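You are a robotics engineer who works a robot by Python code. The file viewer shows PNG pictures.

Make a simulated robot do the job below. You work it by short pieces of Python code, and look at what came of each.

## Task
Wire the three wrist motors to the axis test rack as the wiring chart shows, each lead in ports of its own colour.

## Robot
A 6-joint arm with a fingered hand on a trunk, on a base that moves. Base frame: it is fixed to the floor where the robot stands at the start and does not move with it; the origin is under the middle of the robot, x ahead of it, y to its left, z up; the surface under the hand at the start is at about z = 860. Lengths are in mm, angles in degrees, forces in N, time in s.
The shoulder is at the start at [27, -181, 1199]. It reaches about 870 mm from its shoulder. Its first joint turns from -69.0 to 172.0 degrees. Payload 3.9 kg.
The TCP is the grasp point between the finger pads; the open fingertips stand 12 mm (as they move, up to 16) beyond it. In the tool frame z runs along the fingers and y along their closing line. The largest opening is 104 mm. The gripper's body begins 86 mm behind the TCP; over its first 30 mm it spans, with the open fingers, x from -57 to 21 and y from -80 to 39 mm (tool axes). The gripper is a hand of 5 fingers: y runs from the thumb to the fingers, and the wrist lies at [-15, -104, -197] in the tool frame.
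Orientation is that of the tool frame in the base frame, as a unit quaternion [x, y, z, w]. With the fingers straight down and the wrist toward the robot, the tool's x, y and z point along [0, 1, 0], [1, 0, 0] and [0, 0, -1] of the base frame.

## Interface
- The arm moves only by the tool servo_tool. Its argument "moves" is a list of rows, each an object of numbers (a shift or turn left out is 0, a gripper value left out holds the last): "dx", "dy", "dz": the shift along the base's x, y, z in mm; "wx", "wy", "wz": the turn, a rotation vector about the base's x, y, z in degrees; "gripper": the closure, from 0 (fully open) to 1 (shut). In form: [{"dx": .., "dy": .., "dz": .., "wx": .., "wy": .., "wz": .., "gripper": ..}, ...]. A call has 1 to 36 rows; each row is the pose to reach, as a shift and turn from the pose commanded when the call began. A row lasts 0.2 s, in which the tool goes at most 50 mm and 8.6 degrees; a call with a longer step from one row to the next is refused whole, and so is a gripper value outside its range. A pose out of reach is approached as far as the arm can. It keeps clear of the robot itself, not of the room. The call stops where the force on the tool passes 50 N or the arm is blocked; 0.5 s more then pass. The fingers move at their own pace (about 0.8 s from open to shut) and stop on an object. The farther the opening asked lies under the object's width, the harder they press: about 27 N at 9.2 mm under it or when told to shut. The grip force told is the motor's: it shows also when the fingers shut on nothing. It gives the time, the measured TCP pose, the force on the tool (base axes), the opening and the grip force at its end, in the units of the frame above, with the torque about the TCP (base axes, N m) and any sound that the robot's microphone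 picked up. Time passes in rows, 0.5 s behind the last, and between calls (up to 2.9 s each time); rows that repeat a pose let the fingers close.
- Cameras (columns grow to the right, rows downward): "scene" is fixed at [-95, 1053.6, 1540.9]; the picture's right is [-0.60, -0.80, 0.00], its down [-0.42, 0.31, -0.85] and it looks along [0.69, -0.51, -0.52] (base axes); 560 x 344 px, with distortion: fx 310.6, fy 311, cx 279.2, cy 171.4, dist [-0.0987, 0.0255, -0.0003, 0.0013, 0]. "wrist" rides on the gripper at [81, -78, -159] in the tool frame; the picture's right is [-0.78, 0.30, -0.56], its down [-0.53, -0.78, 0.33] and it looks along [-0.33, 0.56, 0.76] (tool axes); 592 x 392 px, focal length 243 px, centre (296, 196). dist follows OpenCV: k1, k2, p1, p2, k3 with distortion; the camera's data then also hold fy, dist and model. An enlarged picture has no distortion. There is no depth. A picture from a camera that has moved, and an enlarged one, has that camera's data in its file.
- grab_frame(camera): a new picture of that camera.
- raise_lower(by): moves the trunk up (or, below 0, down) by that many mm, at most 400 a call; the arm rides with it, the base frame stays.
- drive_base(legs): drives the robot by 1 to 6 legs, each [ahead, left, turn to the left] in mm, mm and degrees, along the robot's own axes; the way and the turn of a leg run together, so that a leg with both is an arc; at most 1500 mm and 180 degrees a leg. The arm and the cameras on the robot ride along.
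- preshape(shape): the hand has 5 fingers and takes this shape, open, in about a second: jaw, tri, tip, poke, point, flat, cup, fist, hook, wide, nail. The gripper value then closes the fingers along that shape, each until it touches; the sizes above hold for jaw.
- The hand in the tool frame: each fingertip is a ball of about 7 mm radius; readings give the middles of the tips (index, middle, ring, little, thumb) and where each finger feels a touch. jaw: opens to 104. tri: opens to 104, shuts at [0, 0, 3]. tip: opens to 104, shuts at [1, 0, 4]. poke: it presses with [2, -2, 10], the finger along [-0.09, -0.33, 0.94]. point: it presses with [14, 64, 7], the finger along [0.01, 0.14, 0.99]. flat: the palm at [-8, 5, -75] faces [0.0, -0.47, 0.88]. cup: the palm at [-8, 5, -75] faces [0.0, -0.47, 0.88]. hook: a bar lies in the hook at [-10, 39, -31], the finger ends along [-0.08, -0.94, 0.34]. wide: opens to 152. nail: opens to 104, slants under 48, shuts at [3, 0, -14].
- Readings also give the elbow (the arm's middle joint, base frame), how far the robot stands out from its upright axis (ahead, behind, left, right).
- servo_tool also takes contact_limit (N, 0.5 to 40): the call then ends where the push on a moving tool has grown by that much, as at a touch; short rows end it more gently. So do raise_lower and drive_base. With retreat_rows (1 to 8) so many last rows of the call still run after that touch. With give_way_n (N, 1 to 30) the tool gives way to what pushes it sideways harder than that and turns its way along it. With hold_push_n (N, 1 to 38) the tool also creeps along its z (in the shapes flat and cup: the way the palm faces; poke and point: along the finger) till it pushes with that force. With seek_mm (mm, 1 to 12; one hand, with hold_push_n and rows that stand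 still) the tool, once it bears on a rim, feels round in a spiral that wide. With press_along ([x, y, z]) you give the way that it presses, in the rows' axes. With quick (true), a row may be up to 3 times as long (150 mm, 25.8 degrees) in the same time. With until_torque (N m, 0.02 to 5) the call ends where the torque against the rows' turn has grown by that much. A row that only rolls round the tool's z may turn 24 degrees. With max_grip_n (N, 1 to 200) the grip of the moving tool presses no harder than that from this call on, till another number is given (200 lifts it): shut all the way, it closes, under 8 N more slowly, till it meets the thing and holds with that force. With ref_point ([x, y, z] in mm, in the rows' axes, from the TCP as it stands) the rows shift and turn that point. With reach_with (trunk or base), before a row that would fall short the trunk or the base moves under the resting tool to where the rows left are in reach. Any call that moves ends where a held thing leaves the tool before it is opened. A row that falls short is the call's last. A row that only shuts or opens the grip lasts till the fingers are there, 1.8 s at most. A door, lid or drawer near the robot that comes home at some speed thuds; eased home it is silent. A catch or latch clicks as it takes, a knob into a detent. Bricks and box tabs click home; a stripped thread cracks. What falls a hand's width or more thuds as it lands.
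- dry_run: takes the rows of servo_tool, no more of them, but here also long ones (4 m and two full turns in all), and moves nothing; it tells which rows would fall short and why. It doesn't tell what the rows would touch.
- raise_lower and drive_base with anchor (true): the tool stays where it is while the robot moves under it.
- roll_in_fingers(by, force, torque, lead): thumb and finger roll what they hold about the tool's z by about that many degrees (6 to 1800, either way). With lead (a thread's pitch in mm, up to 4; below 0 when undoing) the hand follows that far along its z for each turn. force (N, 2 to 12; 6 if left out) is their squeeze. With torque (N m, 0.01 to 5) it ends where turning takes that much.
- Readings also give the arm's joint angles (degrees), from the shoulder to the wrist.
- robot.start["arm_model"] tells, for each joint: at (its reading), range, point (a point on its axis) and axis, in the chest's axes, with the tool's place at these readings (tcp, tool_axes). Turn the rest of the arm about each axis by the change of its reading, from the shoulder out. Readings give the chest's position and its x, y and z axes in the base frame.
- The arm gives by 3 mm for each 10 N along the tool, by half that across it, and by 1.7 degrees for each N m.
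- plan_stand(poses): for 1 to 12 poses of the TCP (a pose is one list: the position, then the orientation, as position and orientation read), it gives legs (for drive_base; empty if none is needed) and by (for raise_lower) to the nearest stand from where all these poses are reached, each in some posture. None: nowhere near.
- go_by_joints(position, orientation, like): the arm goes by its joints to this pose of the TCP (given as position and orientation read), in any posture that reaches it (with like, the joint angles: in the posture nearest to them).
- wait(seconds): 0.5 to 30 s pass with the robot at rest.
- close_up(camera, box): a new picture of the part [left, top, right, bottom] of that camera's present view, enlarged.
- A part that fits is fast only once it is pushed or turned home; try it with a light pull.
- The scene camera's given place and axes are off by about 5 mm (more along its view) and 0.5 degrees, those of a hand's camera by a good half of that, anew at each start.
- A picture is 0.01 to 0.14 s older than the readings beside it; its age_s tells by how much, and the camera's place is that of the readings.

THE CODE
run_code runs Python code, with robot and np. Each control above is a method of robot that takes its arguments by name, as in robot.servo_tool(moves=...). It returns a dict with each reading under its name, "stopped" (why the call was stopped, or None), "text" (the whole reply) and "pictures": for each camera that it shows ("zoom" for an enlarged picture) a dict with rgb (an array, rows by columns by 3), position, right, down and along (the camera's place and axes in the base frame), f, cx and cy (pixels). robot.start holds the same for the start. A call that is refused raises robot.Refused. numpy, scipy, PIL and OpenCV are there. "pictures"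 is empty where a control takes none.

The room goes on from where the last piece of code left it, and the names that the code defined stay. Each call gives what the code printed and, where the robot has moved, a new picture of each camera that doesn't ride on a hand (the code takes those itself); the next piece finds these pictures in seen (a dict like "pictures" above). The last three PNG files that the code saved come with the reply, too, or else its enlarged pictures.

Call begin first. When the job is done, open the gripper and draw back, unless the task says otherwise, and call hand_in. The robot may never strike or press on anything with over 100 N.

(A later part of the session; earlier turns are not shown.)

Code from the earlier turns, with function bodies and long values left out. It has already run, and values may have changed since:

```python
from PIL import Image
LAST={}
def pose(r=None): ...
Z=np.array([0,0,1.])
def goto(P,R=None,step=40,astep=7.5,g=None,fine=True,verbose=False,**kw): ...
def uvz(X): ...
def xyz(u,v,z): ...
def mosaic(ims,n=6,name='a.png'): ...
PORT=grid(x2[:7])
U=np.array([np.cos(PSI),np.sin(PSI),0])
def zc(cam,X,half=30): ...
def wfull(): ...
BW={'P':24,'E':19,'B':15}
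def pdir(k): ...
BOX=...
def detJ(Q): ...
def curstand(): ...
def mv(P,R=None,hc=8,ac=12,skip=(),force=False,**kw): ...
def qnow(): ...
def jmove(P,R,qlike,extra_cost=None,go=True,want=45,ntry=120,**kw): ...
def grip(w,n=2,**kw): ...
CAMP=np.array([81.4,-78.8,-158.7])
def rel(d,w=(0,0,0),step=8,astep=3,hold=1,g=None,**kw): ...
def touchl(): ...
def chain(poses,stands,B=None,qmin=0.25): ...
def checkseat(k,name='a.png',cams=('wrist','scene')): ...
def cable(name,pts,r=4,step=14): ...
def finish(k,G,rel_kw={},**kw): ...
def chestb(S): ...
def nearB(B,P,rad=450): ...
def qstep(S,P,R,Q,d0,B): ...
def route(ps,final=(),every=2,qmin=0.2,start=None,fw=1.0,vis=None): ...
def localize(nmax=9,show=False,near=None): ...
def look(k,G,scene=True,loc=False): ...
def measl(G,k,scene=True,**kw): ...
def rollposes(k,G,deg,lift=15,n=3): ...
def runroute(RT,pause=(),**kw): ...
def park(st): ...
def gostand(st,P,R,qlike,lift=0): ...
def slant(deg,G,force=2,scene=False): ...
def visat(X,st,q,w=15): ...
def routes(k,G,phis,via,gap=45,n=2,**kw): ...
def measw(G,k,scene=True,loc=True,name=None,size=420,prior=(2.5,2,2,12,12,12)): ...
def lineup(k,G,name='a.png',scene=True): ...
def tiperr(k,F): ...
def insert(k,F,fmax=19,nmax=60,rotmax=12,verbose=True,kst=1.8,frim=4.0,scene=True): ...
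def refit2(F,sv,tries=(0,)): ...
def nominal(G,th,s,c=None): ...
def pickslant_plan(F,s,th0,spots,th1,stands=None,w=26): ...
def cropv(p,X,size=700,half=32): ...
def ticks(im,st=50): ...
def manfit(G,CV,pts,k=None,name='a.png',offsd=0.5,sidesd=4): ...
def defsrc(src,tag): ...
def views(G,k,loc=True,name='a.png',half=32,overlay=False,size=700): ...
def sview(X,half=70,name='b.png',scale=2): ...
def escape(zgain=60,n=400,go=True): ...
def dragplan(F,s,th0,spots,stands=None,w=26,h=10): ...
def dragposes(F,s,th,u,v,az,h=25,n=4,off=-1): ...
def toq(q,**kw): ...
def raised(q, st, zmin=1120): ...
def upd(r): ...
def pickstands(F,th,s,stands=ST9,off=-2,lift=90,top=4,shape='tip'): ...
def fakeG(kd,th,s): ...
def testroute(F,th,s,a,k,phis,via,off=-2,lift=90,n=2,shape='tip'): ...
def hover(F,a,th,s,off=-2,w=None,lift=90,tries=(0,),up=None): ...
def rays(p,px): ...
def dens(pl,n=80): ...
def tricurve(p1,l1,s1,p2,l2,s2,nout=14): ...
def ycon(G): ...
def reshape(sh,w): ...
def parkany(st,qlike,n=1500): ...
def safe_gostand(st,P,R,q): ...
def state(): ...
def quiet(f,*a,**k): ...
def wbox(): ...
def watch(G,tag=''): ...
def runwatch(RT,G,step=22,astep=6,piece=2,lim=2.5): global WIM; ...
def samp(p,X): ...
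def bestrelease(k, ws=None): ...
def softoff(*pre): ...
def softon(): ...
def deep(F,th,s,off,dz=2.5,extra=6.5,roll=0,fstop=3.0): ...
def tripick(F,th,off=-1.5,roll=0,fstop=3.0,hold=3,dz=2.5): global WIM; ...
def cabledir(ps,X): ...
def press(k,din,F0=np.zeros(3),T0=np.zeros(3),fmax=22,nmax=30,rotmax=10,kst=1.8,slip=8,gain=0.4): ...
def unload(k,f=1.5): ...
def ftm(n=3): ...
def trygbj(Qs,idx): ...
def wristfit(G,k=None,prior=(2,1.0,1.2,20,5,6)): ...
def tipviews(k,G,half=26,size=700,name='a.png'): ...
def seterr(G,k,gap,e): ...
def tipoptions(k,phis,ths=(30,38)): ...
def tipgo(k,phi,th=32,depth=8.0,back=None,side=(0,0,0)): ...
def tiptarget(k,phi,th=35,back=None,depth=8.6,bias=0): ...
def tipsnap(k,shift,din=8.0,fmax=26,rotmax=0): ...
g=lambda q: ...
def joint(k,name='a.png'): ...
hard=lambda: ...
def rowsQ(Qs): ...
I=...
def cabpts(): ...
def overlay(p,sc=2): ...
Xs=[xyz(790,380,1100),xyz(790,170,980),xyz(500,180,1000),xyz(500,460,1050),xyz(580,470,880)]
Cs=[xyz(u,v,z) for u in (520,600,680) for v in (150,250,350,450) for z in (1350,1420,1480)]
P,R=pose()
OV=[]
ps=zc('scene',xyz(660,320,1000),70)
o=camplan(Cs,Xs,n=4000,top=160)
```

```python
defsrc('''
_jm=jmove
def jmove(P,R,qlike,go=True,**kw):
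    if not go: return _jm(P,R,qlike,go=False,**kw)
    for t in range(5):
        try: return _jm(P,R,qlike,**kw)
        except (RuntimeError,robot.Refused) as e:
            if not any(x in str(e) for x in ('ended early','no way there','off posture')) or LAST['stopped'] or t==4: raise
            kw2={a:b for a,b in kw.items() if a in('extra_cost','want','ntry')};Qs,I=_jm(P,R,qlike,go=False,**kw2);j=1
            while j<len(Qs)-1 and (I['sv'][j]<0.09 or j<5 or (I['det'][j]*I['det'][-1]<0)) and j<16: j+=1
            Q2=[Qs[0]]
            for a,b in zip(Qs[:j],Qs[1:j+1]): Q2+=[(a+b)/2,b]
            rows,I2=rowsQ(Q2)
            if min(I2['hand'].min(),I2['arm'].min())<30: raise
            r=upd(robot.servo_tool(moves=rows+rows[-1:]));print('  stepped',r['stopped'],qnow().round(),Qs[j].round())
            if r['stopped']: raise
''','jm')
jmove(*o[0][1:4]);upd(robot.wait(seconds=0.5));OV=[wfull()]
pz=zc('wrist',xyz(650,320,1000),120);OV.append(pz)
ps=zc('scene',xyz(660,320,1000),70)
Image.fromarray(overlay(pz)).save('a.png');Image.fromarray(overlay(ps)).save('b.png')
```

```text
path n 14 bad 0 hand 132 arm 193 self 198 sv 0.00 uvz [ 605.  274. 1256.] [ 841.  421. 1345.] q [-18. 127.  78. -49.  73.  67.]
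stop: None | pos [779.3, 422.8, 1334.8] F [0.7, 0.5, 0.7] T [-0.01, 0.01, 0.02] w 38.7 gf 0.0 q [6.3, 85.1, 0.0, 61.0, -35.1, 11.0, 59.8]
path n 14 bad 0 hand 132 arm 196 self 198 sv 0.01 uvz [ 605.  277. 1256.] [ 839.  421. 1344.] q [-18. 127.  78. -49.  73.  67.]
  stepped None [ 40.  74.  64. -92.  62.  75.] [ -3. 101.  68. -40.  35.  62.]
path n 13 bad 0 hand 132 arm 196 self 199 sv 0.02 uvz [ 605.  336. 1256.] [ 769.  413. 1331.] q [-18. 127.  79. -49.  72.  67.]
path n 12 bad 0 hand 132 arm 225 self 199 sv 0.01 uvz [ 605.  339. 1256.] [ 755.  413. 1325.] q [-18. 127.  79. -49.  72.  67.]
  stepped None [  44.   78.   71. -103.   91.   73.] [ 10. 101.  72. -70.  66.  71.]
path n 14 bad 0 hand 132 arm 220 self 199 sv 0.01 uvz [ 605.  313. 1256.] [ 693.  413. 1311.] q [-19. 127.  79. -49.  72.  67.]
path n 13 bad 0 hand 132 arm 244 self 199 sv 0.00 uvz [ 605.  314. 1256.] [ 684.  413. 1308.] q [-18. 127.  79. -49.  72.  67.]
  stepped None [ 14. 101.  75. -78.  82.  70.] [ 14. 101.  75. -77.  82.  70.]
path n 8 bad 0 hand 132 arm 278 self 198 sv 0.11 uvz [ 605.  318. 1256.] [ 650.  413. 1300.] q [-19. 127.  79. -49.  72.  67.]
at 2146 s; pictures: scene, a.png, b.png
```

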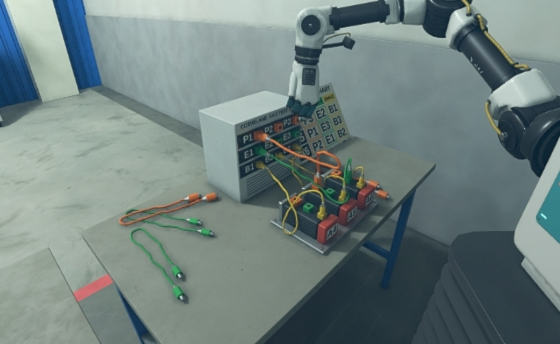

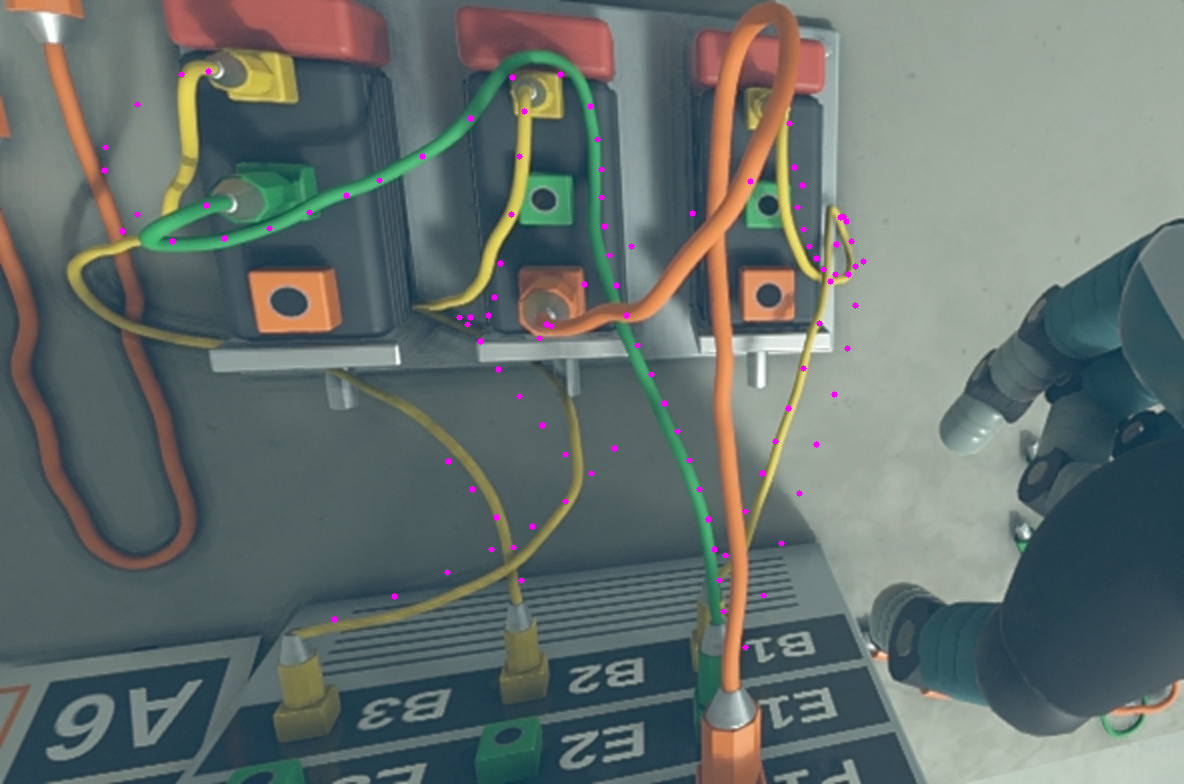

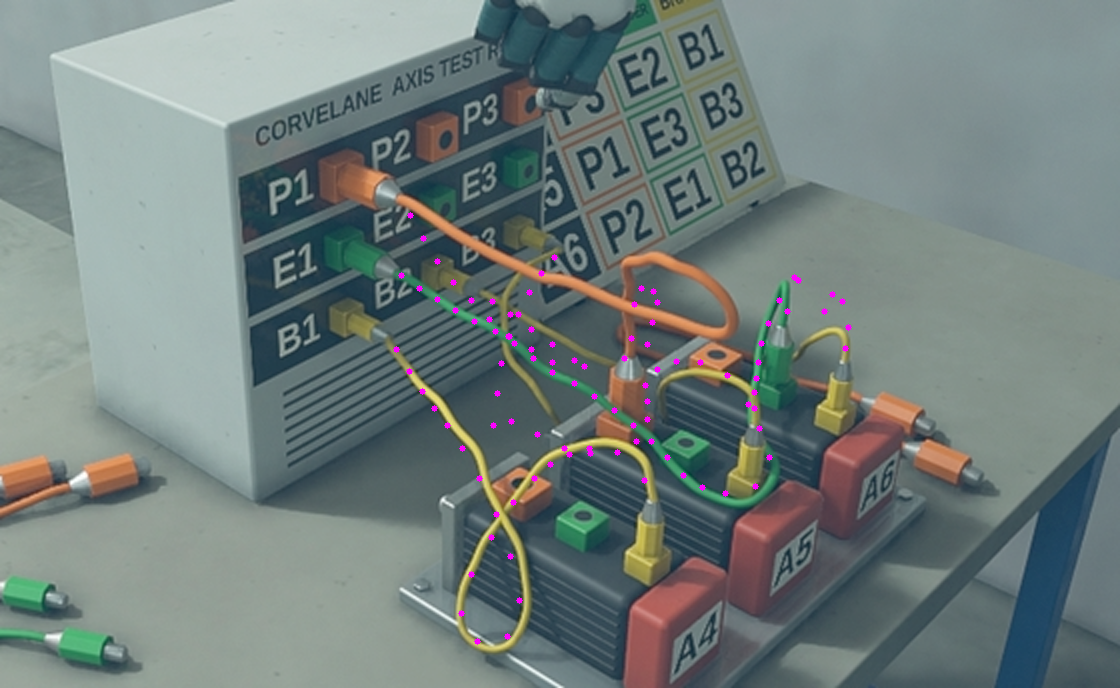

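```python
T_=lambda a,b,n=16:tricurve(pz,a,2,ps,b,2,n)
co=T_([(545,320),(548,328),(600,318),(640,310),(690,250),(745,200),(785,110),(792,50),(775,12),(745,20),(728,80),(718,200),(722,400),(735,560),(732,690)],[(628,355),(628,300),(627,265),(655,257),(690,272),(725,300),(733,325),(715,333),(670,320),(600,293),(545,275),(480,250),(440,225),(398,197)],20);print(co.tolist())
c3=T_([(298,635),(400,612),(510,570),(572,500),(575,420),(555,375)],[(560,250),(530,265),(508,300),(508,355),(530,385),(555,415)],8);print(c3.tolist())
c5=T_([(420,310),(470,298),(495,245),(520,190),(525,100)],[(662,420),(665,380),(700,372),(745,385),(755,425)],8);print(c5.tolist())
c2=T_([(515,600),(500,515),(455,435),(390,390)],[(478,290),(540,332),(580,352),(612,362)],6);print(c2.tolist())
c6=T_([(175,205),(188,150),(187,80),(215,70)],[(797,355),(815,335),(840,332),(845,360)],6);print(c6.tolist())
c1=T_([(722,590),(750,530),(790,400),(825,290),(835,210),(850,265),(820,278),(790,240),(780,130)],[(388,342),(430,395),(470,445),(500,510),(527,580),(520,635),(490,652),(462,630),(475,560),(515,490),(560,452),(610,440),(645,465),(653,505)],20);print(c1.tolist())
```

```text
miss 1.1 len 556
[[609.0, 300.0, 1004.0], [606.0, 309.0, 1030.0], [599.0, 322.0, 1055.0], [591.0, 337.0, 1078.0], [580.0, 347.0, 1102.0], [561.0, 360.0, 1120.0], [542.0, 378.0, 1133.0], [516.0, 389.0, 1140.0], [488.0, 395.0, 1135.0], [479.0, 384.0, 1116.0], [501.0, 378.0, 1099.0], [530.0, 375.0, 1094.0], [559.0, 374.0, 1092.0], [588.0, 374.0, 1092.0], [617.0, 374.0, 1090.0], [646.0, 375.0, 1089.0], [675.0, 377.0, 1090.0], [704.0, 378.0, 1093.0], [733.0, 376.0, 1098.0], [761.0, 375.0, 1102.0]]
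miss 1.0 len 269
[[774.0, 173.0, 983.0], [765.0, 206.0, 991.0], [756.0, 239.0, 994.0], [747.0, 273.0, 988.0], [727.0, 295.0, 975.0], [711.0, 302.0, 955.0], [686.0, 304.0, 939.0], [660.0, 294.0, 924.0]]
miss 0.5 len 216
[[623.0, 226.0, 908.0], [615.0, 243.0, 933.0], [607.0, 257.0, 958.0], [591.0, 271.0, 980.0], [569.0, 283.0, 998.0], [545.0, 295.0, 1012.0], [516.0, 299.0, 1017.0], [508.0, 297.0, 990.0]]
miss 2.1 len 143
[[770.0, 271.0, 982.0], [746.0, 268.0, 973.0], [721.0, 263.0, 963.0], [698.0, 251.0, 953.0], [677.0, 235.0, 944.0], [661.0, 214.0, 935.0]]
miss 0.6 len 104
[[562.0, 147.0, 957.0], [552.0, 157.0, 972.0], [542.0, 167.0, 988.0], [528.0, 175.0, 1001.0], [513.0, 180.0, 1008.0], [504.0, 184.0, 993.0]]
miss 1.8 len 593
[[779.0, 381.0, 987.0], [751.0, 392.0, 991.0], [723.0, 403.0, 988.0], [695.0, 412.0, 985.0], [668.0, 421.0, 979.0], [641.0, 431.0, 975.0], [616.0, 441.0, 966.0], [594.0, 450.0, 946.0], [572.0, 458.0, 925.0], [565.0, 466.0, 899.0], [574.0, 474.0, 872.0], [600.0, 482.0, 872.0], [600.0, 474.0, 900.0], [595.0, 467.0, 930.0], [591.0, 458.0, 959.0], [589.0, 435.0, 976.0], [573.0, 421.0, 998.0], [549.0, 414.0, 1015.0], [521.0, 412.0, 1013.0], [515.0, 415.0, 986.0]]
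at 2146 s; pictures: none, as the robot has not moved
```

```python
for n in ('A5P','B3','A5B','B2','A6B','A4B'):
    for k in [k for k in BOX if k.startswith('C'+n+'_')]: BOX.pop(k)
cable('A5P',co,r=5);cable('B3',c3,r=3);cable('A5B',c5,r=3);cable('B2',c2,r=3);cable('A6B',np.r_[[[640,170,900],[610,110,900],[575,135,935]],c6],r=3);cable('A4B',c1,r=3)
defsrc('''
def pinchpose(k,phi,th,s,depth=12,back=None):
    kd=kind(k);back=BL[kd]/2-7 if back is None else back;t=np.radians(th)
    Gt=nominal(dict(kd=kd),th,s,c=GP+np.array([s*np.cos(t),0,np.sin(t)])*back);P,R=target(k,Gt,phi,-depth);return Gt,P,R
def ownskip(k,rad=45):
    X=uvz(PORT[k]-pdir(k)*(BL[kind(k)]+8));return (k,'plug'+k)+tuple(n for n,b in BOX.items() if n[0]=='C' and np.linalg.norm((np.array(b[0])+b[1])/2-X)<rad*0.5)
def pinchscan(k,phis=range(-135,136,15),ths=(25,35,50,60),ss=(1,-1),top=8,depth=12):
    sk=ownskip(k);Bs=boxes(skip=sk);Bh=boxes(skip=sk+tuple(n for n in BOX if n[0]=='C'));w=BW[kind(k)]+8;out=[]
    for s in ss:
        for th in ths:
            if s==1 and th>40: continue
            for phi in phis:
                Gt,P,R=pinchpose(k,phi,th,s,depth);h=min(handclear(P-R[:,2]*t,R,w,Bh,'tip') for t in (0,20,45));c=min(handclear(P-R[:,2]*t,R,w,Bs,'tip') for t in (0,20,45,80))
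                if h[0]>3: out.append((min(h[0],15)+min(c[0],12),s,th,phi,h,c))
    out.sort(key=lambda x:-x[0])
    for o in out[:top]: print(k,o[1:])
    return out
''','ps')
PS={k:pinchscan(k) for k in ('E1','B1','B2','B3')}
```

```text
E1 (1, 25, -90, (7.9, 'plugP1', 2), (7.9, 'plugP1', 2))
E1 (1, 35, -90, (7.8, 'plugP1', 2), (5.6, 'CE1_1', 32))
E1 (-1, 35, -90, (6.0, 'plugP1', 10), (4.4, 'CA4B_2', 4))
E1 (-1, 25, -90, (3.7, 'rack', 31), (3.7, 'rack', 31))
E1 (-1, 50, -90, (3.6, 'plugP1', 11), (2.6, 'CA4B_2', 4))
E1 (-1, 60, -105, (9.3, 'plugP1', 10), (-4.4, 'CA4B_5', 4))
E1 (1, 25, -105, (5.6, 'table', 47), (-2.6, 'table', 47))
E1 (-1, 35, -105, (6.3, 'plugB1', 3), (-3.7, 'CA4B_1', 4))
B1 (-1, 35, -120, (9.7, 'rack', 31), (9.7, 'rack', 31))
B1 (-1, 35, -105, (9.7, 'rack', 31), (9.7, 'rack', 31))
B1 (-1, 35, -90, (9.7, 'rack', 31), (9.7, 'rack', 31))
B1 (-1, 50, -105, (15.3, 'plugE1', 10), (0.1, 'CA4B_5', 35))
B1 (-1, 50, -120, (13.8, 's4', 7), (-2.3, 'f4', 34))
B1 (-1, 50, -90, (8.4, 'plugE1', 11), (1.2, 'CA4B_5', 35))
B1 (1, 25, -75, (5.8, 'plugE1', 3), (-5.5, 'CA4B_4', 33))
B1 (-1, 60, -105, (11.9, 'f4', 34), (-17.0, 'CA4B_5', 35))
B2 (-1, 50, -15, (19.5, 'E2', 32), (6.9, 'CB3_4', 11))
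B2 (1, 35, 15, (23.0, 'rack', 0), (-0.5, 'CB3_4', 25))
B2 (-1, 60, -30, (23.3, 'plugA6E', 48), (-0.9, 'CA5P_1', 35))
B2 (-1, 35, -15, (6.1, 'E2', 32), (6.1, 'E2', 32))
B2 (1, 35, 30, (23.0, 'rack', 0), (-4.2, 'CB3_3', 19))
B2 (1, 25, 15, (7.5, 'rack', 48), (3.1, 'CB3_4', 25))
B2 (-1, 50, 0, (16.4, 'E2', 31), (-6.8, 'CE1_29', 48))
B2 (-1, 50, -30, (16.2, 'plugE1', 28), (-7.0, 'CA5P_16', 28))
B3 (1, 25, 75, (18.6, 'E3', 10), (13.3, 'CB3_1', 8))
B3 (1, 25, 90, (19.4, 'chart', 48), (15.2, 'CB3_1', 8))
B3 (1, 25, 105, (19.4, 'chart', 48), (17.3, 'CB3_1', 8))
B3 (1, 25, 120, (19.4, 'chart', 48), (15.9, 'CB3_1', 0))
B3 (1, 35, 75, (21.2, 'E3', 10), (13.2, 'CB3_1', 8))
B3 (1, 35, 90, (22.7, 'E3', 10), (15.1, 'CB3_1', 8))
B3 (1, 35, 105, (23.0, 'rack', 0), (17.2, 'CB3_1', 8))
B3 (1, 35, 120, (23.0, 'rack', 0), (16.0, 'CB3_1', 0))
at 2146 s; pictures: none, as the robot has not moved
```

```python
import time
STW=[(u,v,h,z) for u in (0,120) for v in (200,350,500,650,800) for h in (-25,0,25,42) for z in (1110,1220,1335) if not(u==120 and abs(h)>30)]
def pinchreach(k,opts,stands=STW,top=3,depth=12):
    res=[]
    for o in opts:
        s,th,phi=o;Gt,P,R=pinchpose(k,phi,th,s,depth);A=chain([(P-R[:,2]*80,R),(P,R),(P+pdir(k)*6,R)],stands)
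        print(k,o,len(A),[(a['st'],round(a['qual'],2),a['qs'][1].round().tolist()) for a in A[:top]]);res.append((o,A))
    return res
t0=time.time()
PR={}
PR['E1']=pinchreach('E1',[(1,25,-90),(1,35,-90),(-1,35,-90),(1,30,90)])
PR['B1']=pinchreach('B1',[(-1,35,-90),(-1,42,-105),(1,25,-75)])
PR['B2']=pinchreach('B2',[(-1,50,-15),(1,32,15)])
PR['B3']=pinchreach('B3',[(1,35,60),(1,35,90)])
print(time.time()-t0)
```

```text
E1 (1, 25, -90) 1 [((0, 800, 42, 1220), np.float64(0.43), [21.0, 53.0, 53.0, 101.0, 84.0, -78.0])]
E1 (1, 35, -90) 3 [((0, 800, 42, 1220), np.float64(0.43), [7.0, 59.0, 64.0, 111.0, 83.0, -73.0]), ((120, 800, 25, 1335), np.float64(0.43), [14.0, 30.0, 63.0, 78.0, 78.0, -68.0]), ((0, 800, 25, 1220), np.float64(0.43), [41.0, 32.0, 47.0, 73.0, 66.0, -69.0])]
E1 (-1, 35, -90) 24 [((0, 800, 42, 1335), np.float64(1.17), [17.0, 52.0, 54.0, -3.0, -70.0, -98.0]), ((120, 800, 25, 1220), np.float64(1.04), [-35.0, 115.0, 104.0, 47.0, -71.0, -50.0]), ((0, 800, 25, 1220), np.float64(0.96), [53.0, 32.0, 49.0, -25.0, -75.0, -120.0])]
E1 (1, 30, 90) 27 [((0, 350, 25, 1335), np.float64(1.28), [46.0, 20.0, 57.0, 53.0, -67.0, 131.0]), ((0, 500, 25, 1335), np.float64(1.03), [43.0, 36.0, 52.0, 70.0, -71.0, 120.0]), ((0, 350, 42, 1335), np.float64(0.92), [20.0, 48.0, 78.0, 72.0, -55.0, 147.0])]
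B1 (-1, 35, -90) 18 [((0, 800, 42, 1220), np.float64(0.93), [14.0, 61.0, 65.0, 7.0, -77.0, -98.0]), ((120, 800, 25, 1335), np.float64(0.83), [16.0, 32.0, 70.0, -21.0, -73.0, -102.0]), ((120, 800, 25, 1220), np.float64(0.67), [-48.0, 121.0, 100.0, 46.0, -63.0, -40.0])]
B1 (-1, 42, -105) 15 [((0, 800, 42, 1220), np.float64(0.86), [7.0, 59.0, 65.0, -6.0, -72.0, -100.0]), ((0, 800, 25, 1220), np.float64(0.75), [44.0, 30.0, 44.0, -39.0, -61.0, -116.0]), ((0, 800, 25, 1110), np.float64(0.62), [-43.0, 130.0, 82.0, 51.0, -59.0, -59.0])]
B1 (1, 25, -75) 4 [((0, 650, 42, 1220), np.float64(0.37), [34.0, 36.0, 55.0, 97.0, 90.0, -85.0]), ((0, 800, 42, 1220), np.float64(0.37), [25.0, 51.0, 49.0, 112.0, 83.0, -74.0]), ((0, 800, 42, 1220), np.float64(0.37), [25.0, 51.0, 49.0, 112.0, 83.0, -74.0])]
B2 (-1, 50, -15) 30 [((0, 350, 42, 1335), np.float64(1.08), [16.0, 54.0, 62.0, -110.0, 42.0, 77.0]), ((0, 500, 25, 1335), np.float64(1.01), [35.0, 36.0, 64.0, 54.0, -59.0, -109.0]), ((0, 500, 25, 1110), np.float64(0.85), [-25.0, 119.0, 75.0, -5.0, 26.0, 40.0])]
B2 (1, 32, 15) 5 [((0, 650, 25, 1110), np.float64(0.41), [-30.0, 127.0, 52.0, -67.0, 52.0, -69.0]), ((0, 350, 42, 1110), np.float64(0.4), [-25.0, 135.0, 70.0, -77.0, 64.0, -33.0]), ((120, 500, 25, 1110), np.float64(0.4), [-11.0, 134.0, 94.0, -87.0, 61.0, -29.0])]
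B3 (1, 35, 60) 31 [((0, 200, 42, 1335), np.float64(1.38), [24.0, 50.0, 59.0, -129.0, 61.0, -46.0]), ((0, 350, 25, 1335), np.float64(1.22), [41.0, 31.0, 56.0, 35.0, -71.0, 124.0]), ((120, 500, 0, 1335), np.float64(1.18), [44.0, 18.0, 59.0, 34.0, -79.0, 108.0])]
B3 (1, 35, 90) 33 [((120, 200, 25, 1335), np.float64(1.88), [15.0, 34.0, 72.0, -107.0, 52.0, -55.0]), ((120, 350, 25, 1335), np.float64(1.41), [6.0, 49.0, 63.0, -78.0, 52.0, -74.0]), ((0, 350, 25, 1220), np.float64(1.36), [40.0, 45.0, 66.0, 75.0, -72.0, 132.0])]
6.832605600357056
at 2146 s; pictures: none, as the robot has not moved
```

```python
Cs=[xyz(u,v,958) for u in (300,340,380,420) for v in (380,440,500,560,620)]+[xyz(u,v,958) for u in (460,500,540) for v in (600,660)]
Xs=[PORT[k] for k in ('A4B','A5B','A6B','A6E','A5P')]
o=camplan(Cs,Xs,n=6000,top=200,near=False)
for x in o[:6]: print(x[3].round(),uvz(x[1]).round(),uvz(x[1]+x[2]@CAMP).round())
print(qnow())
```

```text
cam cands 1115 1 [(318, [500.0, 660.0, 958.0], 64)]
[ 44.   2.  46.  88. 101. 151.] [ 593.  517. 1053.] [500. 660. 958.]
[-18.  126.4  79.2 -49.8  72.4  67.3]
at 2146 s; pictures: none, as the robot has not moved
```

```python
STX=[(u,v,h,z) for u in (0,60,120) for v in (250,320,390) for h in (25,34,42) for z in (1335,) if not(u==120 and h>30)]
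r2=pinchreach('B2',[(-1,50,-15),(-1,42,-15)],STX,top=6)
r3=pinchreach('B3',[(1,35,75),(1,35,90)],STX,top=6)
```

```text
B2 (-1, 50, -15) 29 [((60, 320, 42, 1335), np.float64(1.17), [5.0, 57.0, 80.0, -120.0, 41.0, 99.0]), ((0, 320, 42, 1335), np.float64(1.06), [20.0, 50.0, 62.0, -117.0, 44.0, 81.0]), ((60, 390, 34, 1335), np.float64(1.06), [12.0, 52.0, 74.0, -114.0, 44.0, 82.0]), ((0, 250, 42, 1335), np.float64(1.04), [28.0, 41.0, 61.0, -131.0, 48.0, 85.0]), ((60, 250, 42, 1335), np.float64(1.02), [16.0, 46.0, 80.0, -134.0, 50.0, 101.0]), ((60, 320, 34, 1335), np.float64(0.98), [19.0, 42.0, 76.0, -129.0, 50.0, 87.0])]
B2 (-1, 42, -15) 35 [((0, 320, 42, 1335), np.float64(1.29), [26.0, 49.0, 57.0, -120.0, 53.0, 83.0]), ((0, 320, 42, 1335), np.float64(1.29), [26.0, 49.0, 57.0, -120.0, 53.0, 83.0]), ((60, 320, 42, 1335), np.float64(1.28), [11.0, 56.0, 76.0, -119.0, 51.0, 99.0]), ((60, 390, 34, 1335), np.float64(1.24), [18.0, 50.0, 70.0, -116.0, 55.0, 85.0]), ((0, 390, 42, 1335), np.float64(1.23), [18.0, 57.0, 56.0, -105.0, 50.0, 76.0]), ((60, 250, 42, 1335), np.float64(1.18), [21.0, 44.0, 75.0, -133.0, 58.0, 101.0])]
B3 (1, 35, 75) 24 [((120, 250, 25, 1335), np.float64(1.82), [15.0, 41.0, 77.0, -118.0, 59.0, -48.0]), ((60, 250, 25, 1335), np.float64(1.42), [28.0, 36.0, 60.0, -120.0, 61.0, -58.0]), ((60, 250, 34, 1335), np.float64(1.41), [14.0, 50.0, 66.0, -107.0, 53.0, -52.0]), ((60, 390, 25, 1335), np.float64(1.37), [20.0, 46.0, 74.0, 66.0, -64.0, 130.0]), ((0, 320, 34, 1335), np.float64(1.32), [24.0, 46.0, 65.0, 64.0, -61.0, 133.0]), ((120, 320, 25, 1335), np.float64(1.28), [9.0, 49.0, 73.0, -105.0, 55.0, -56.0])]
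B3 (1, 35, 90) 29 [((120, 250, 25, 1335), np.float64(1.85), [12.0, 39.0, 70.0, -97.0, 51.0, -60.0]), ((60, 320, 25, 1335), np.float64(1.63), [21.0, 40.0, 73.0, 76.0, -59.0, 130.0]), ((120, 320, 25, 1335), np.float64(1.63), [7.0, 47.0, 66.0, -84.0, 51.0, -70.0]), ((60, 250, 34, 1335), np.float64(1.39), [11.0, 47.0, 59.0, -85.0, 47.0, -67.0]), ((0, 250, 34, 1335), np.float64(1.38), [26.0, 41.0, 63.0, 74.0, -55.0, 131.0]), ((60, 390, 25, 1335), np.float64(1.34), [21.0, 47.0, 64.0, 87.0, -60.0, 120.0])]
at 2146 s; pictures: none, as the robot has not moved
```

```python
st=(60,250,40,1335)
k='B2';Gt,P1,R1=pinchpose(k,-15,46,-1);A=chain([(P1-R1[:,2]*130,R1),(P1,R1),(P1+pdir(k)*6,R1)],[st]);print([(a['qual'],a['qs'][0].round()) for a in A])
a=[x for x in A if x['qs'][0][4]>0][0]
grip(BW['B']+9,2,max_grip_n=200)
safe_gostand(st,P1-R1[:,2]*130,R1,a['qs'][0]);print(qnow())
r=mv(P1-R1[:,2]*22,R1,hc=2,skip=ownskip(k),step=12);upd(robot.wait(seconds=0.5));print(uvz(LAST['mean force']))
G_,CV=views(Gt,k,loc=True,half=44)
```

```text
[(np.float64(0.995937543190422), array([  18.,   47.,  105., -139.,   73.,  120.])), (np.float64(0.6309765108602349), array([ 17.,  23., 117.,  18., -87., -62.])), (np.float64(0.6301595241481881), array([ 17.,  23., 117.,  18., -87., -62.]))]
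stand [  62.1  251.7   39.9 1341.6]
path n 19 bad 0 hand 17 arm 72 self 153 sv 0.01 uvz [ 690.   90. 1060.] [ 700.  301. 1259.] q [  18.   47.  104. -140.   72.  119.]
path n 13 bad 0 hand 17 arm 72 self 151 sv 0.02 uvz [ 689.   87. 1063.] [ 695.  301. 1153.] q [  18.   46.  104. -140.   73.  119.]
  stepped None [   6.   75.   95. -107.   74.   99.] [   6.   76.   95. -107.   75.  100.]
path n 8 bad 0 hand 17 arm 72 self 151 sv 0.13 uvz [ 693.  145. 1063.] [ 695.  301. 1082.] q [  18.   46.  104. -140.   73.  119.]
[  17.6   46.9  104.8 -139.7   72.5  119.5]
[-0.8  0.4  0.1]
  loc [] tcp shift [0. 0. 0.] sd [9. 9. 9.] rms 0.00
  view 0 {'top': [317.0, 234.0], 'base': [334.0, 293.0], 'tip': [371.0, 422.0]} port [257. 420.]
  view 1 {'top': [523.0, 424.0], 'base': [439.0, 388.0], 'tip': [222.0, 295.0]} port [227. 378.]
  predicted gap 4.6 err [-0.   5.9 15.9]
at 2160 s; pictures: scene, a.png, b.png
```

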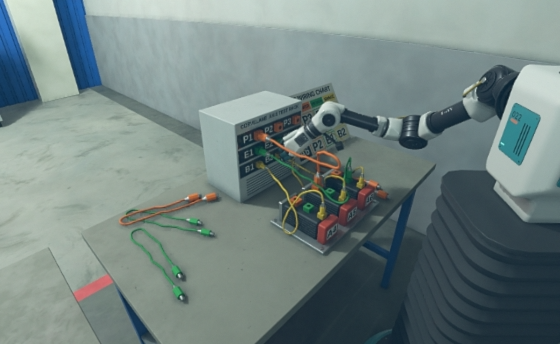

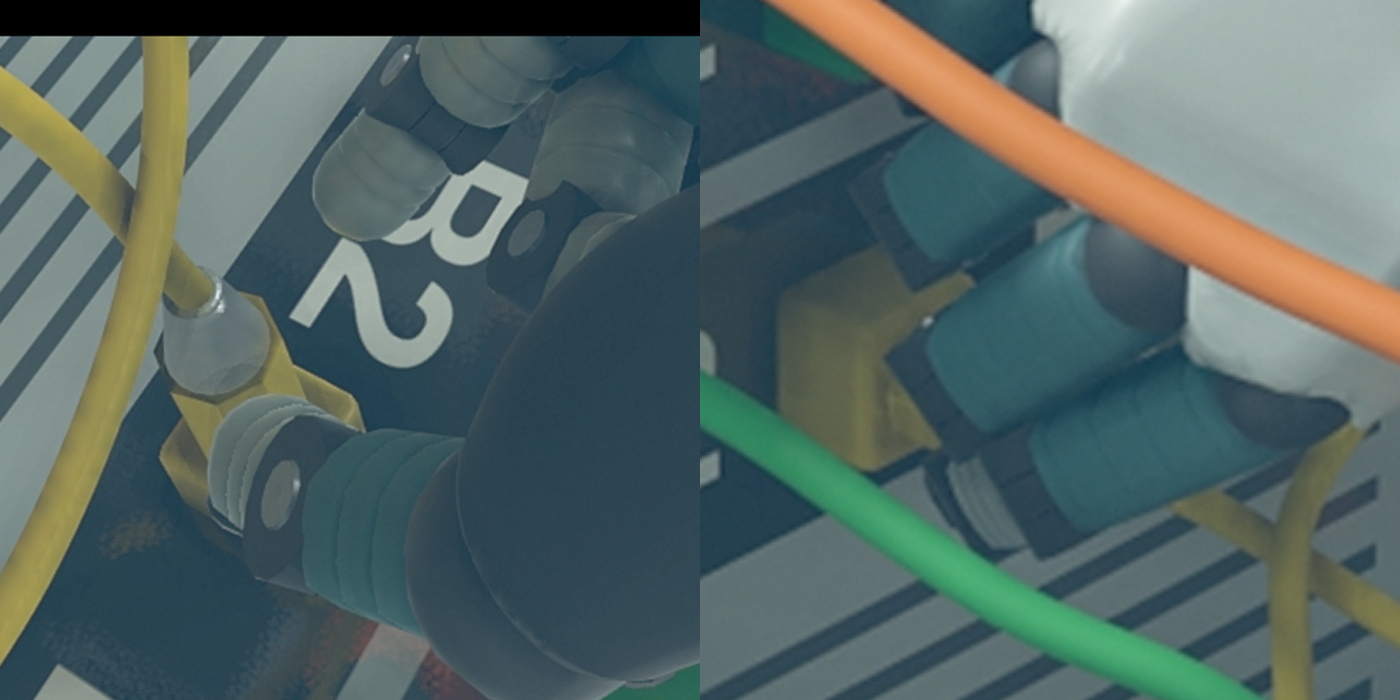

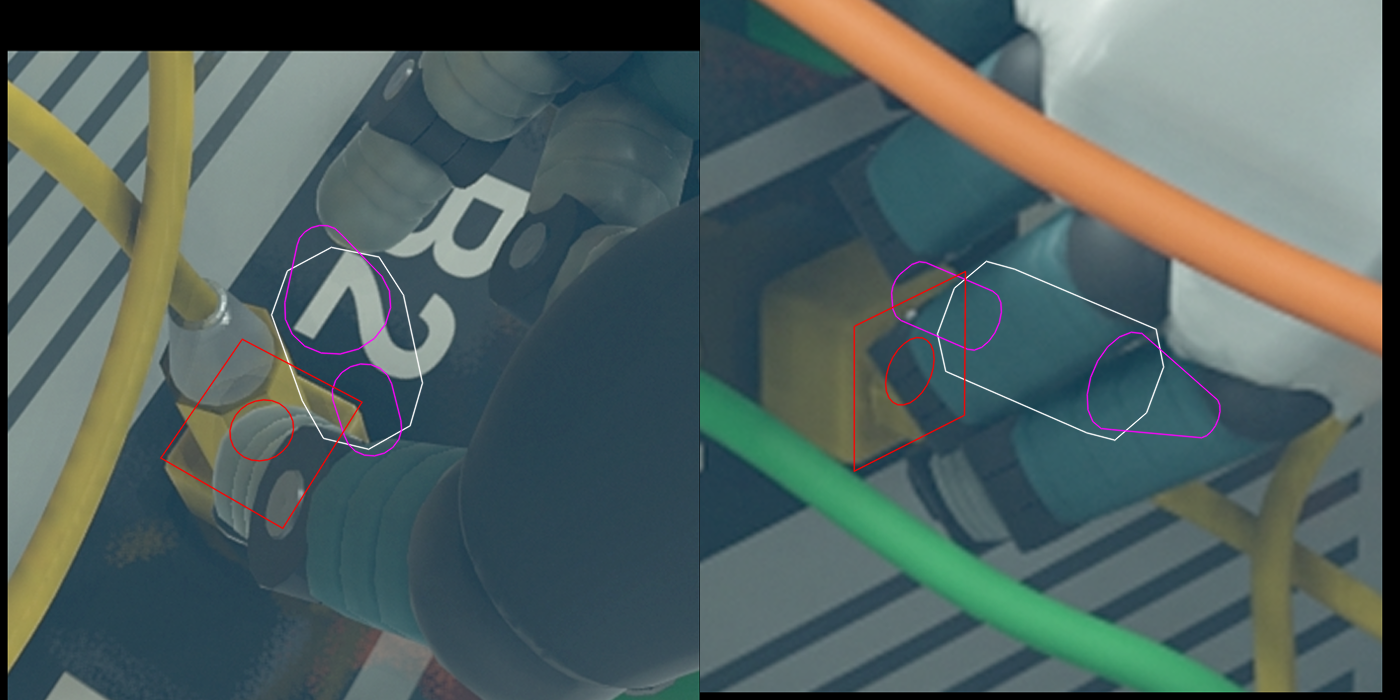

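```python
r=goto(P1,R1,step=5,contact_limit=4);upd(robot.wait(seconds=0.5));print(r['stopped'],uvz(LAST['mean force']),touchl())
G_,CV=views(Gt,k,loc=False,half=36)
```

```text
None [ 0.2 -0.  -0.2] []
  view 0 {'top': [309.0, 208.0], 'base': [330.0, 281.0], 'tip': [375.0, 438.0]} port [366. 414.]
  view 1 {'top': [561.0, 442.0], 'base': [458.0, 397.0], 'tip': [194.0, 282.0]} port [267. 301.]
  predicted gap -9.4 err [-0.   1.  -0.8]
at 2162 s; pictures: scene, a.png, b.png
```

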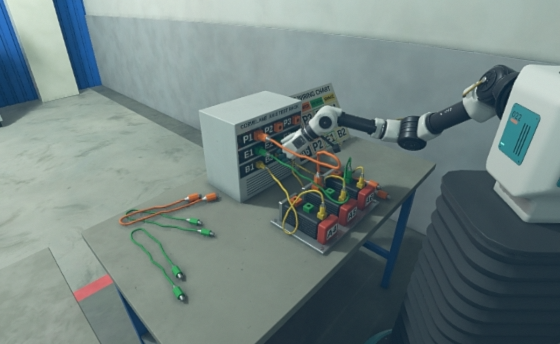

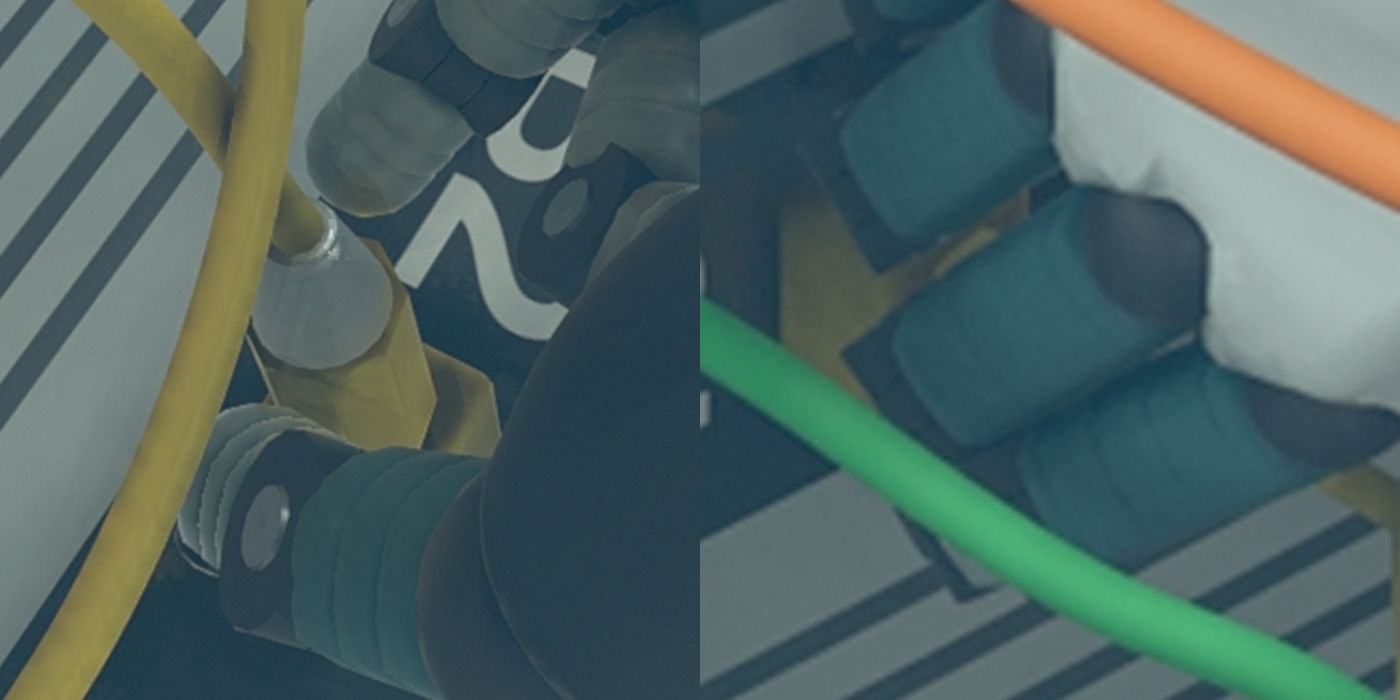

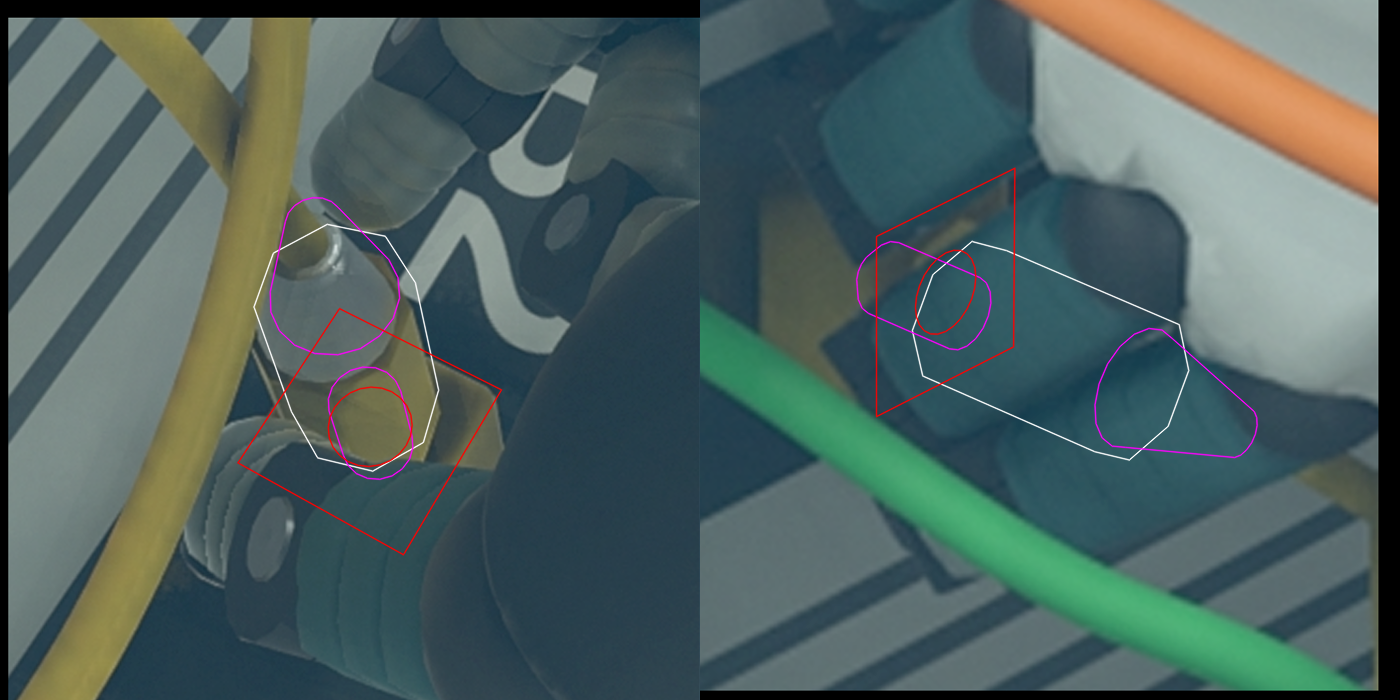

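```python
defsrc('''
def homepress(k,fmax=11.5,w=None):
    F0,T0=pinch();press3(k,F0,T0,fmax=fmax,nhi=3,nmax=14,gain=0.35,ymax=5,step=1.0);unl(k)
    grip(BW[kind(k)]+3,2,max_grip_n=200);grip(w or BW[kind(k)]+10,2);print('  open',uvz(LAST['mean force']),touchl())
''','hp')
k='B2';d=pdir(k);rel(d*2.6-R1[:,1]*1.8,hold=2)
homepress(k)
_=checkseat(k)
```

```text
gf 26.6 w 8.9 I [ 2.  12.7  3.7] M [ -8.1  -1.7 -58. ] T [ -0.8 -12.6   3.1] [ 0.9 -0.6  0.1] ['touch: [[0.7, 8.1, 3.9], -, -, -, [0.2, -8.6, 3.1]]']
   1.0 ( 1.4) Fax -0.6 Fy  0.5 Fa -0.6 | Fe y  0.0 a -0.9 | y -0.3 gf 28 w 8.8 x [ 2.  -0.8] 
   2.0 ( 0.3) Fax  2.4 Fy  1.2 Fa -0.5 | Fe y -0.2 a -0.9 | y -0.3 gf 27 w 8.8 x [2.  0.9] 
   3.0 ( 0.2) Fax  3.9 Fy  1.7 Fa -0.5 | Fe y -1.0 a -0.7 | y -0.3 gf 27 w 8.8 x [2.  0.9] 
   4.0 (-0.2) Fax  5.9 Fy  1.6 Fa -0.6 | Fe y -1.5 a -0.6 | y -0.5 gf 27 w 8.8 x [2.  0.9] 
   5.0 ( 0.2) Fax  6.8 Fy  1.8 Fa -0.6 | Fe y  0.4 a -1.2 | y -0.9 gf 27 w 9.6 x [2.  2.4] 
   6.0 (-0.1) Fax  8.5 Fy  1.8 Fa -0.5 | Fe y -0.0 a -0.4 | y -0.7 gf 27 w 9.7 x [2.  2.4] 
   7.0 ( 0.2) Fax  9.5 Fy  1.8 Fa -0.6 | Fe y -0.4 a  0.2 | y -0.7 gf 27 w 9.7 x [2.  2.4] 
   7.4 ( 0.2) Fax 10.1 Fy  2.2 Fa -0.5 | Fe y  0.5 a -0.9 | y -0.7 gf 28 w 9.7 x [2.  2.4] 
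   7.8 (-0.2) Fax 11.2 Fy  1.7 Fa -0.5 | Fe y  1.1 a -0.7 | y -0.5 gf 27 w 9.7 x [2.  1.2] 
  unloaded [-0.4 -0.7 -0. ] gf 27.5 w 9.2 I [ 2.  12.7  3.7] M [ -8.1  -1.7 -58. ] T [  0.4 -12.1   2.9]
  open [-0.1  0.   0.2] []
at 2189 s; pictures: scene, a.png
```

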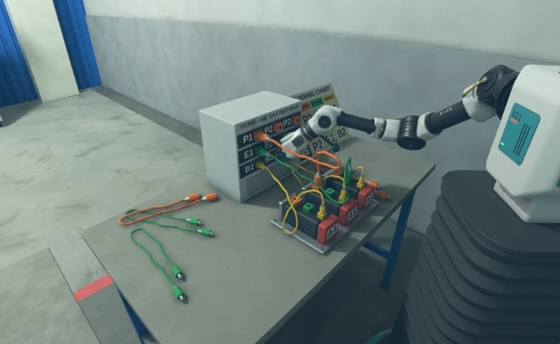

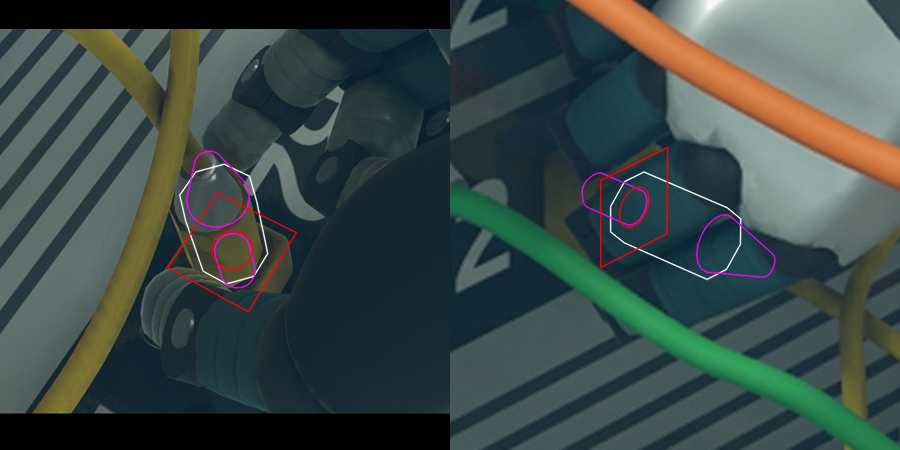

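```python
r=rel(-R1[:,2]*25,step=6,contact_limit=4);print(r['stopped']);r=rel(-R1[:,2]*75,step=15);print(r['stopped'],uvz(r['force']))
k='B3';Gt,P1,R1=pinchpose(k,85,35,1);A=chain([(P1-R1[:,2]*80,R1),(P1,R1),(P1+pdir(k)*6,R1)],[tuple(np.round(curstand()))]);print([(a['qual'],a['qs'][0].round()) for a in A])
a=[x for x in A if x['qs'][0][4]>0][0]
Qs,I=jmove(P1-R1[:,2]*80,R1,a['qs'][0],go=False);print(I['sv'].round(2),I['hand'].round())
```

```text
None
None [-0.5 -0.1 -1. ]
[]
Traceback (most recent call last):
  File "code324", line 3, in <module>
    a=[x for x in A if x['qs'][0][4]>0][0]
      ~~~~~~~~~~~~~~~~~~~~~~~~~~~~~~~~~^^^
IndexError: list index out of range
at 2193 s; pictures: scene
```

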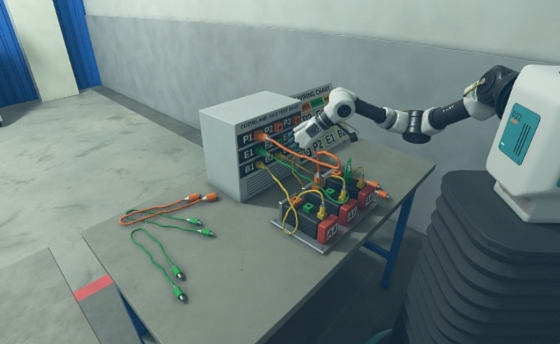

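```python
o=pinchscan('B3',phis=range(-30,61,15),ths=(40,46,55),ss=(-1,))
pr=pinchreach('B3',[x[1:4] for x in o[:5]],[tuple(float(x) for x in np.round(curstand()))]);print(qnow())
```

```text
B3 (-1, 40, 60, (15.4, 'rack', 31), (11.5, 'CB3_1', 1))
B3 (-1, 46, 45, (15.7, 'E3', 31), (8.9, 'CB3_1', 0))
B3 (-1, 40, 45, (11.0, 'E3', 31), (9.4, 'CB3_1', 1))
B3 (-1, 55, 30, (19.3, 'E3', 31), (3.8, 'CB3_1', 0))
B3 (-1, 46, 60, (22.2, 'rack', 31), (0.6, 'CA6B_3', 48))
B3 (-1, 46, 30, (9.1, 'E3', 31), (6.1, 'CB3_1', 0))
B3 (-1, 55, 15, (19.3, 'E3', 31), (0.0, 'CB3_1', 2))
B3 (-1, 46, 15, (9.1, 'E3', 31), (2.1, 'CB3_1', 2))
B3 (-1, 40, 60) 1 [((62.0, 252.0, 40.0, 1342.0), np.float64(0.37), [13.0, 39.0, 36.0, -15.0, 67.0, 31.0])]
B3 (-1, 46, 45) 1 [((62.0, 252.0, 40.0, 1342.0), np.float64(0.46), [0.0, 43.0, 58.0, -14.0, 45.0, 24.0])]
B3 (-1, 40, 45) 1 [((62.0, 252.0, 40.0, 1342.0), np.float64(0.53), [4.0, 44.0, 51.0, -22.0, 51.0, 34.0])]
B3 (-1, 55, 30) 0 []
B3 (-1, 46, 60) 1 [((62.0, 252.0, 40.0, 1342.0), np.float64(0.48), [7.0, 38.0, 45.0, -7.0, 59.0, 23.0])]
[  17.2   46.9   98.9 -138.5   67.3  115.4]
at 2193 s; pictures: none, as the robot has not moved
```

```python
d0=np.sign(detJ(qnow()[None])[0][0]);best=[]
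STY=[(u,v,h,1335) for u in (60,120) for v in (180,250,320) for h in (15,25,34) if not(u==120 and h>30)]
for (s,th,phi) in ((1,35,85),(1,35,70),(-1,44,45)):
    Gt,P1,R1=pinchpose('B3',phi,th,s);A=chain([(P1-R1[:,2]*70,R1),(P1,R1),(P1+U*6,R1)],STY)
    A=[a for a in A if a['det']==d0 and a['qs'][0][4]>0]
    print((s,th,phi),[(a['st'],round(a['qual'],2),a['qs'][0].round().tolist()) for a in A[:4]]);best.append(A)
```

```text
(1, 35, 85) [((120, 250, 25, 1335), np.float64(1.92), [-2.0, 52.0, 80.0, -90.0, 46.0, -57.0]), ((120, 180, 25, 1335), np.float64(1.77), [5.0, 43.0, 84.0, -106.0, 51.0, -47.0]), ((120, 320, 25, 1335), np.float64(1.67), [-9.0, 60.0, 75.0, -70.0, 43.0, -72.0]), ((60, 180, 34, 1335), np.float64(1.57), [2.0, 52.0, 74.0, -93.0, 43.0, -52.0])]
(1, 35, 70) [((60, 250, 34, 1335), np.float64(1.62), [-4.0, 66.0, 78.0, -97.0, 46.0, -45.0]), ((120, 250, 25, 1335), np.float64(1.55), [3.0, 55.0, 89.0, -112.0, 56.0, -40.0]), ((120, 320, 15, 1335), np.float64(1.52), [15.0, 45.0, 78.0, -114.0, 66.0, -57.0]), ((120, 320, 25, 1335), np.float64(1.48), [-8.0, 67.0, 83.0, -93.0, 46.0, -51.0])]
(-1, 44, 45) [((120, 320, 25, 1335), np.float64(1.21), [-9.0, 48.0, 75.0, -19.0, 46.0, 34.0]), ((120, 250, 25, 1335), np.float64(1.19), [-4.0, 40.0, 79.0, -33.0, 40.0, 41.0]), ((60, 180, 34, 1335), np.float64(1.09), [0.0, 40.0, 74.0, -29.0, 35.0, 38.0]), ((60, 250, 34, 1335), np.float64(0.97), [-7.0, 49.0, 73.0, -14.0, 40.0, 30.0])]
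at 2193 s; pictures: none, as the robot has not moved
```

```python
k='B3';a=best[0][0];Gt,P1,R1=pinchpose(k,85,35,1)
P,R=pose();mv(P+xyz(-10,-90,70),R)
safe_gostand(a['st'],P1-R1[:,2]*70,R1,a['qs'][0]);print(qnow())
mv(P1-R1[:,2]*20,R1,hc=2,skip=ownskip(k),step=12);r=goto(P1,R1,step=5,contact_limit=4);upd(robot.wait(seconds=0.5));print(r['stopped'],uvz(LAST['mean force']),touchl())
G_,CV=views(Gt,k,loc=False,half=36)
```

```text
goto err 5.3 mm 0.2 deg
stop: None | pos [657.6, 326.2, 1125.7] F [-0.2, 1.1, -0.5] T [0.02, -0.03, -0.01] w 24.3 gf 0.0 q [-7.2, 93.8, 0.0, 105.0, -109.2, 38.9, 134.7]
park at [ 698.8  300.6 1207. ]
path n 20 bad 0 hand 87 arm 172 self 220 sv 0.01 uvz [ 699.  204. 1127.] [ 708.  301. 1207.] q [   7.   75.  106. -101.   44.   45.]
stand [ 122.2  250.3   25.2 1339.6]
path n 24 bad 0 hand 46 arm 126 self 165 sv 0.12 uvz [746. 117. 992.] [ 762.  134. 1209.] q [ -1.  51.  79. -90.  46. -58.]
[ -1.4  51.5  79.6 -90.3  46.1 -57.5]
None [ 0.2 -0.   0.5] []
  view 0 {'top': [625.0, 429.0], 'base': [490.0, 391.0], 'tip': [150.0, 292.0]} port [268. 324.]
  view 1 {'top': [568.0, 439.0], 'base': [462.0, 396.0], 'tip': [188.0, 284.0]} port [286. 323.]
  predicted gap -13.1 err [-0.   0.2  0.1]
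at 2210 s; pictures: scene, a.png, b.png
```

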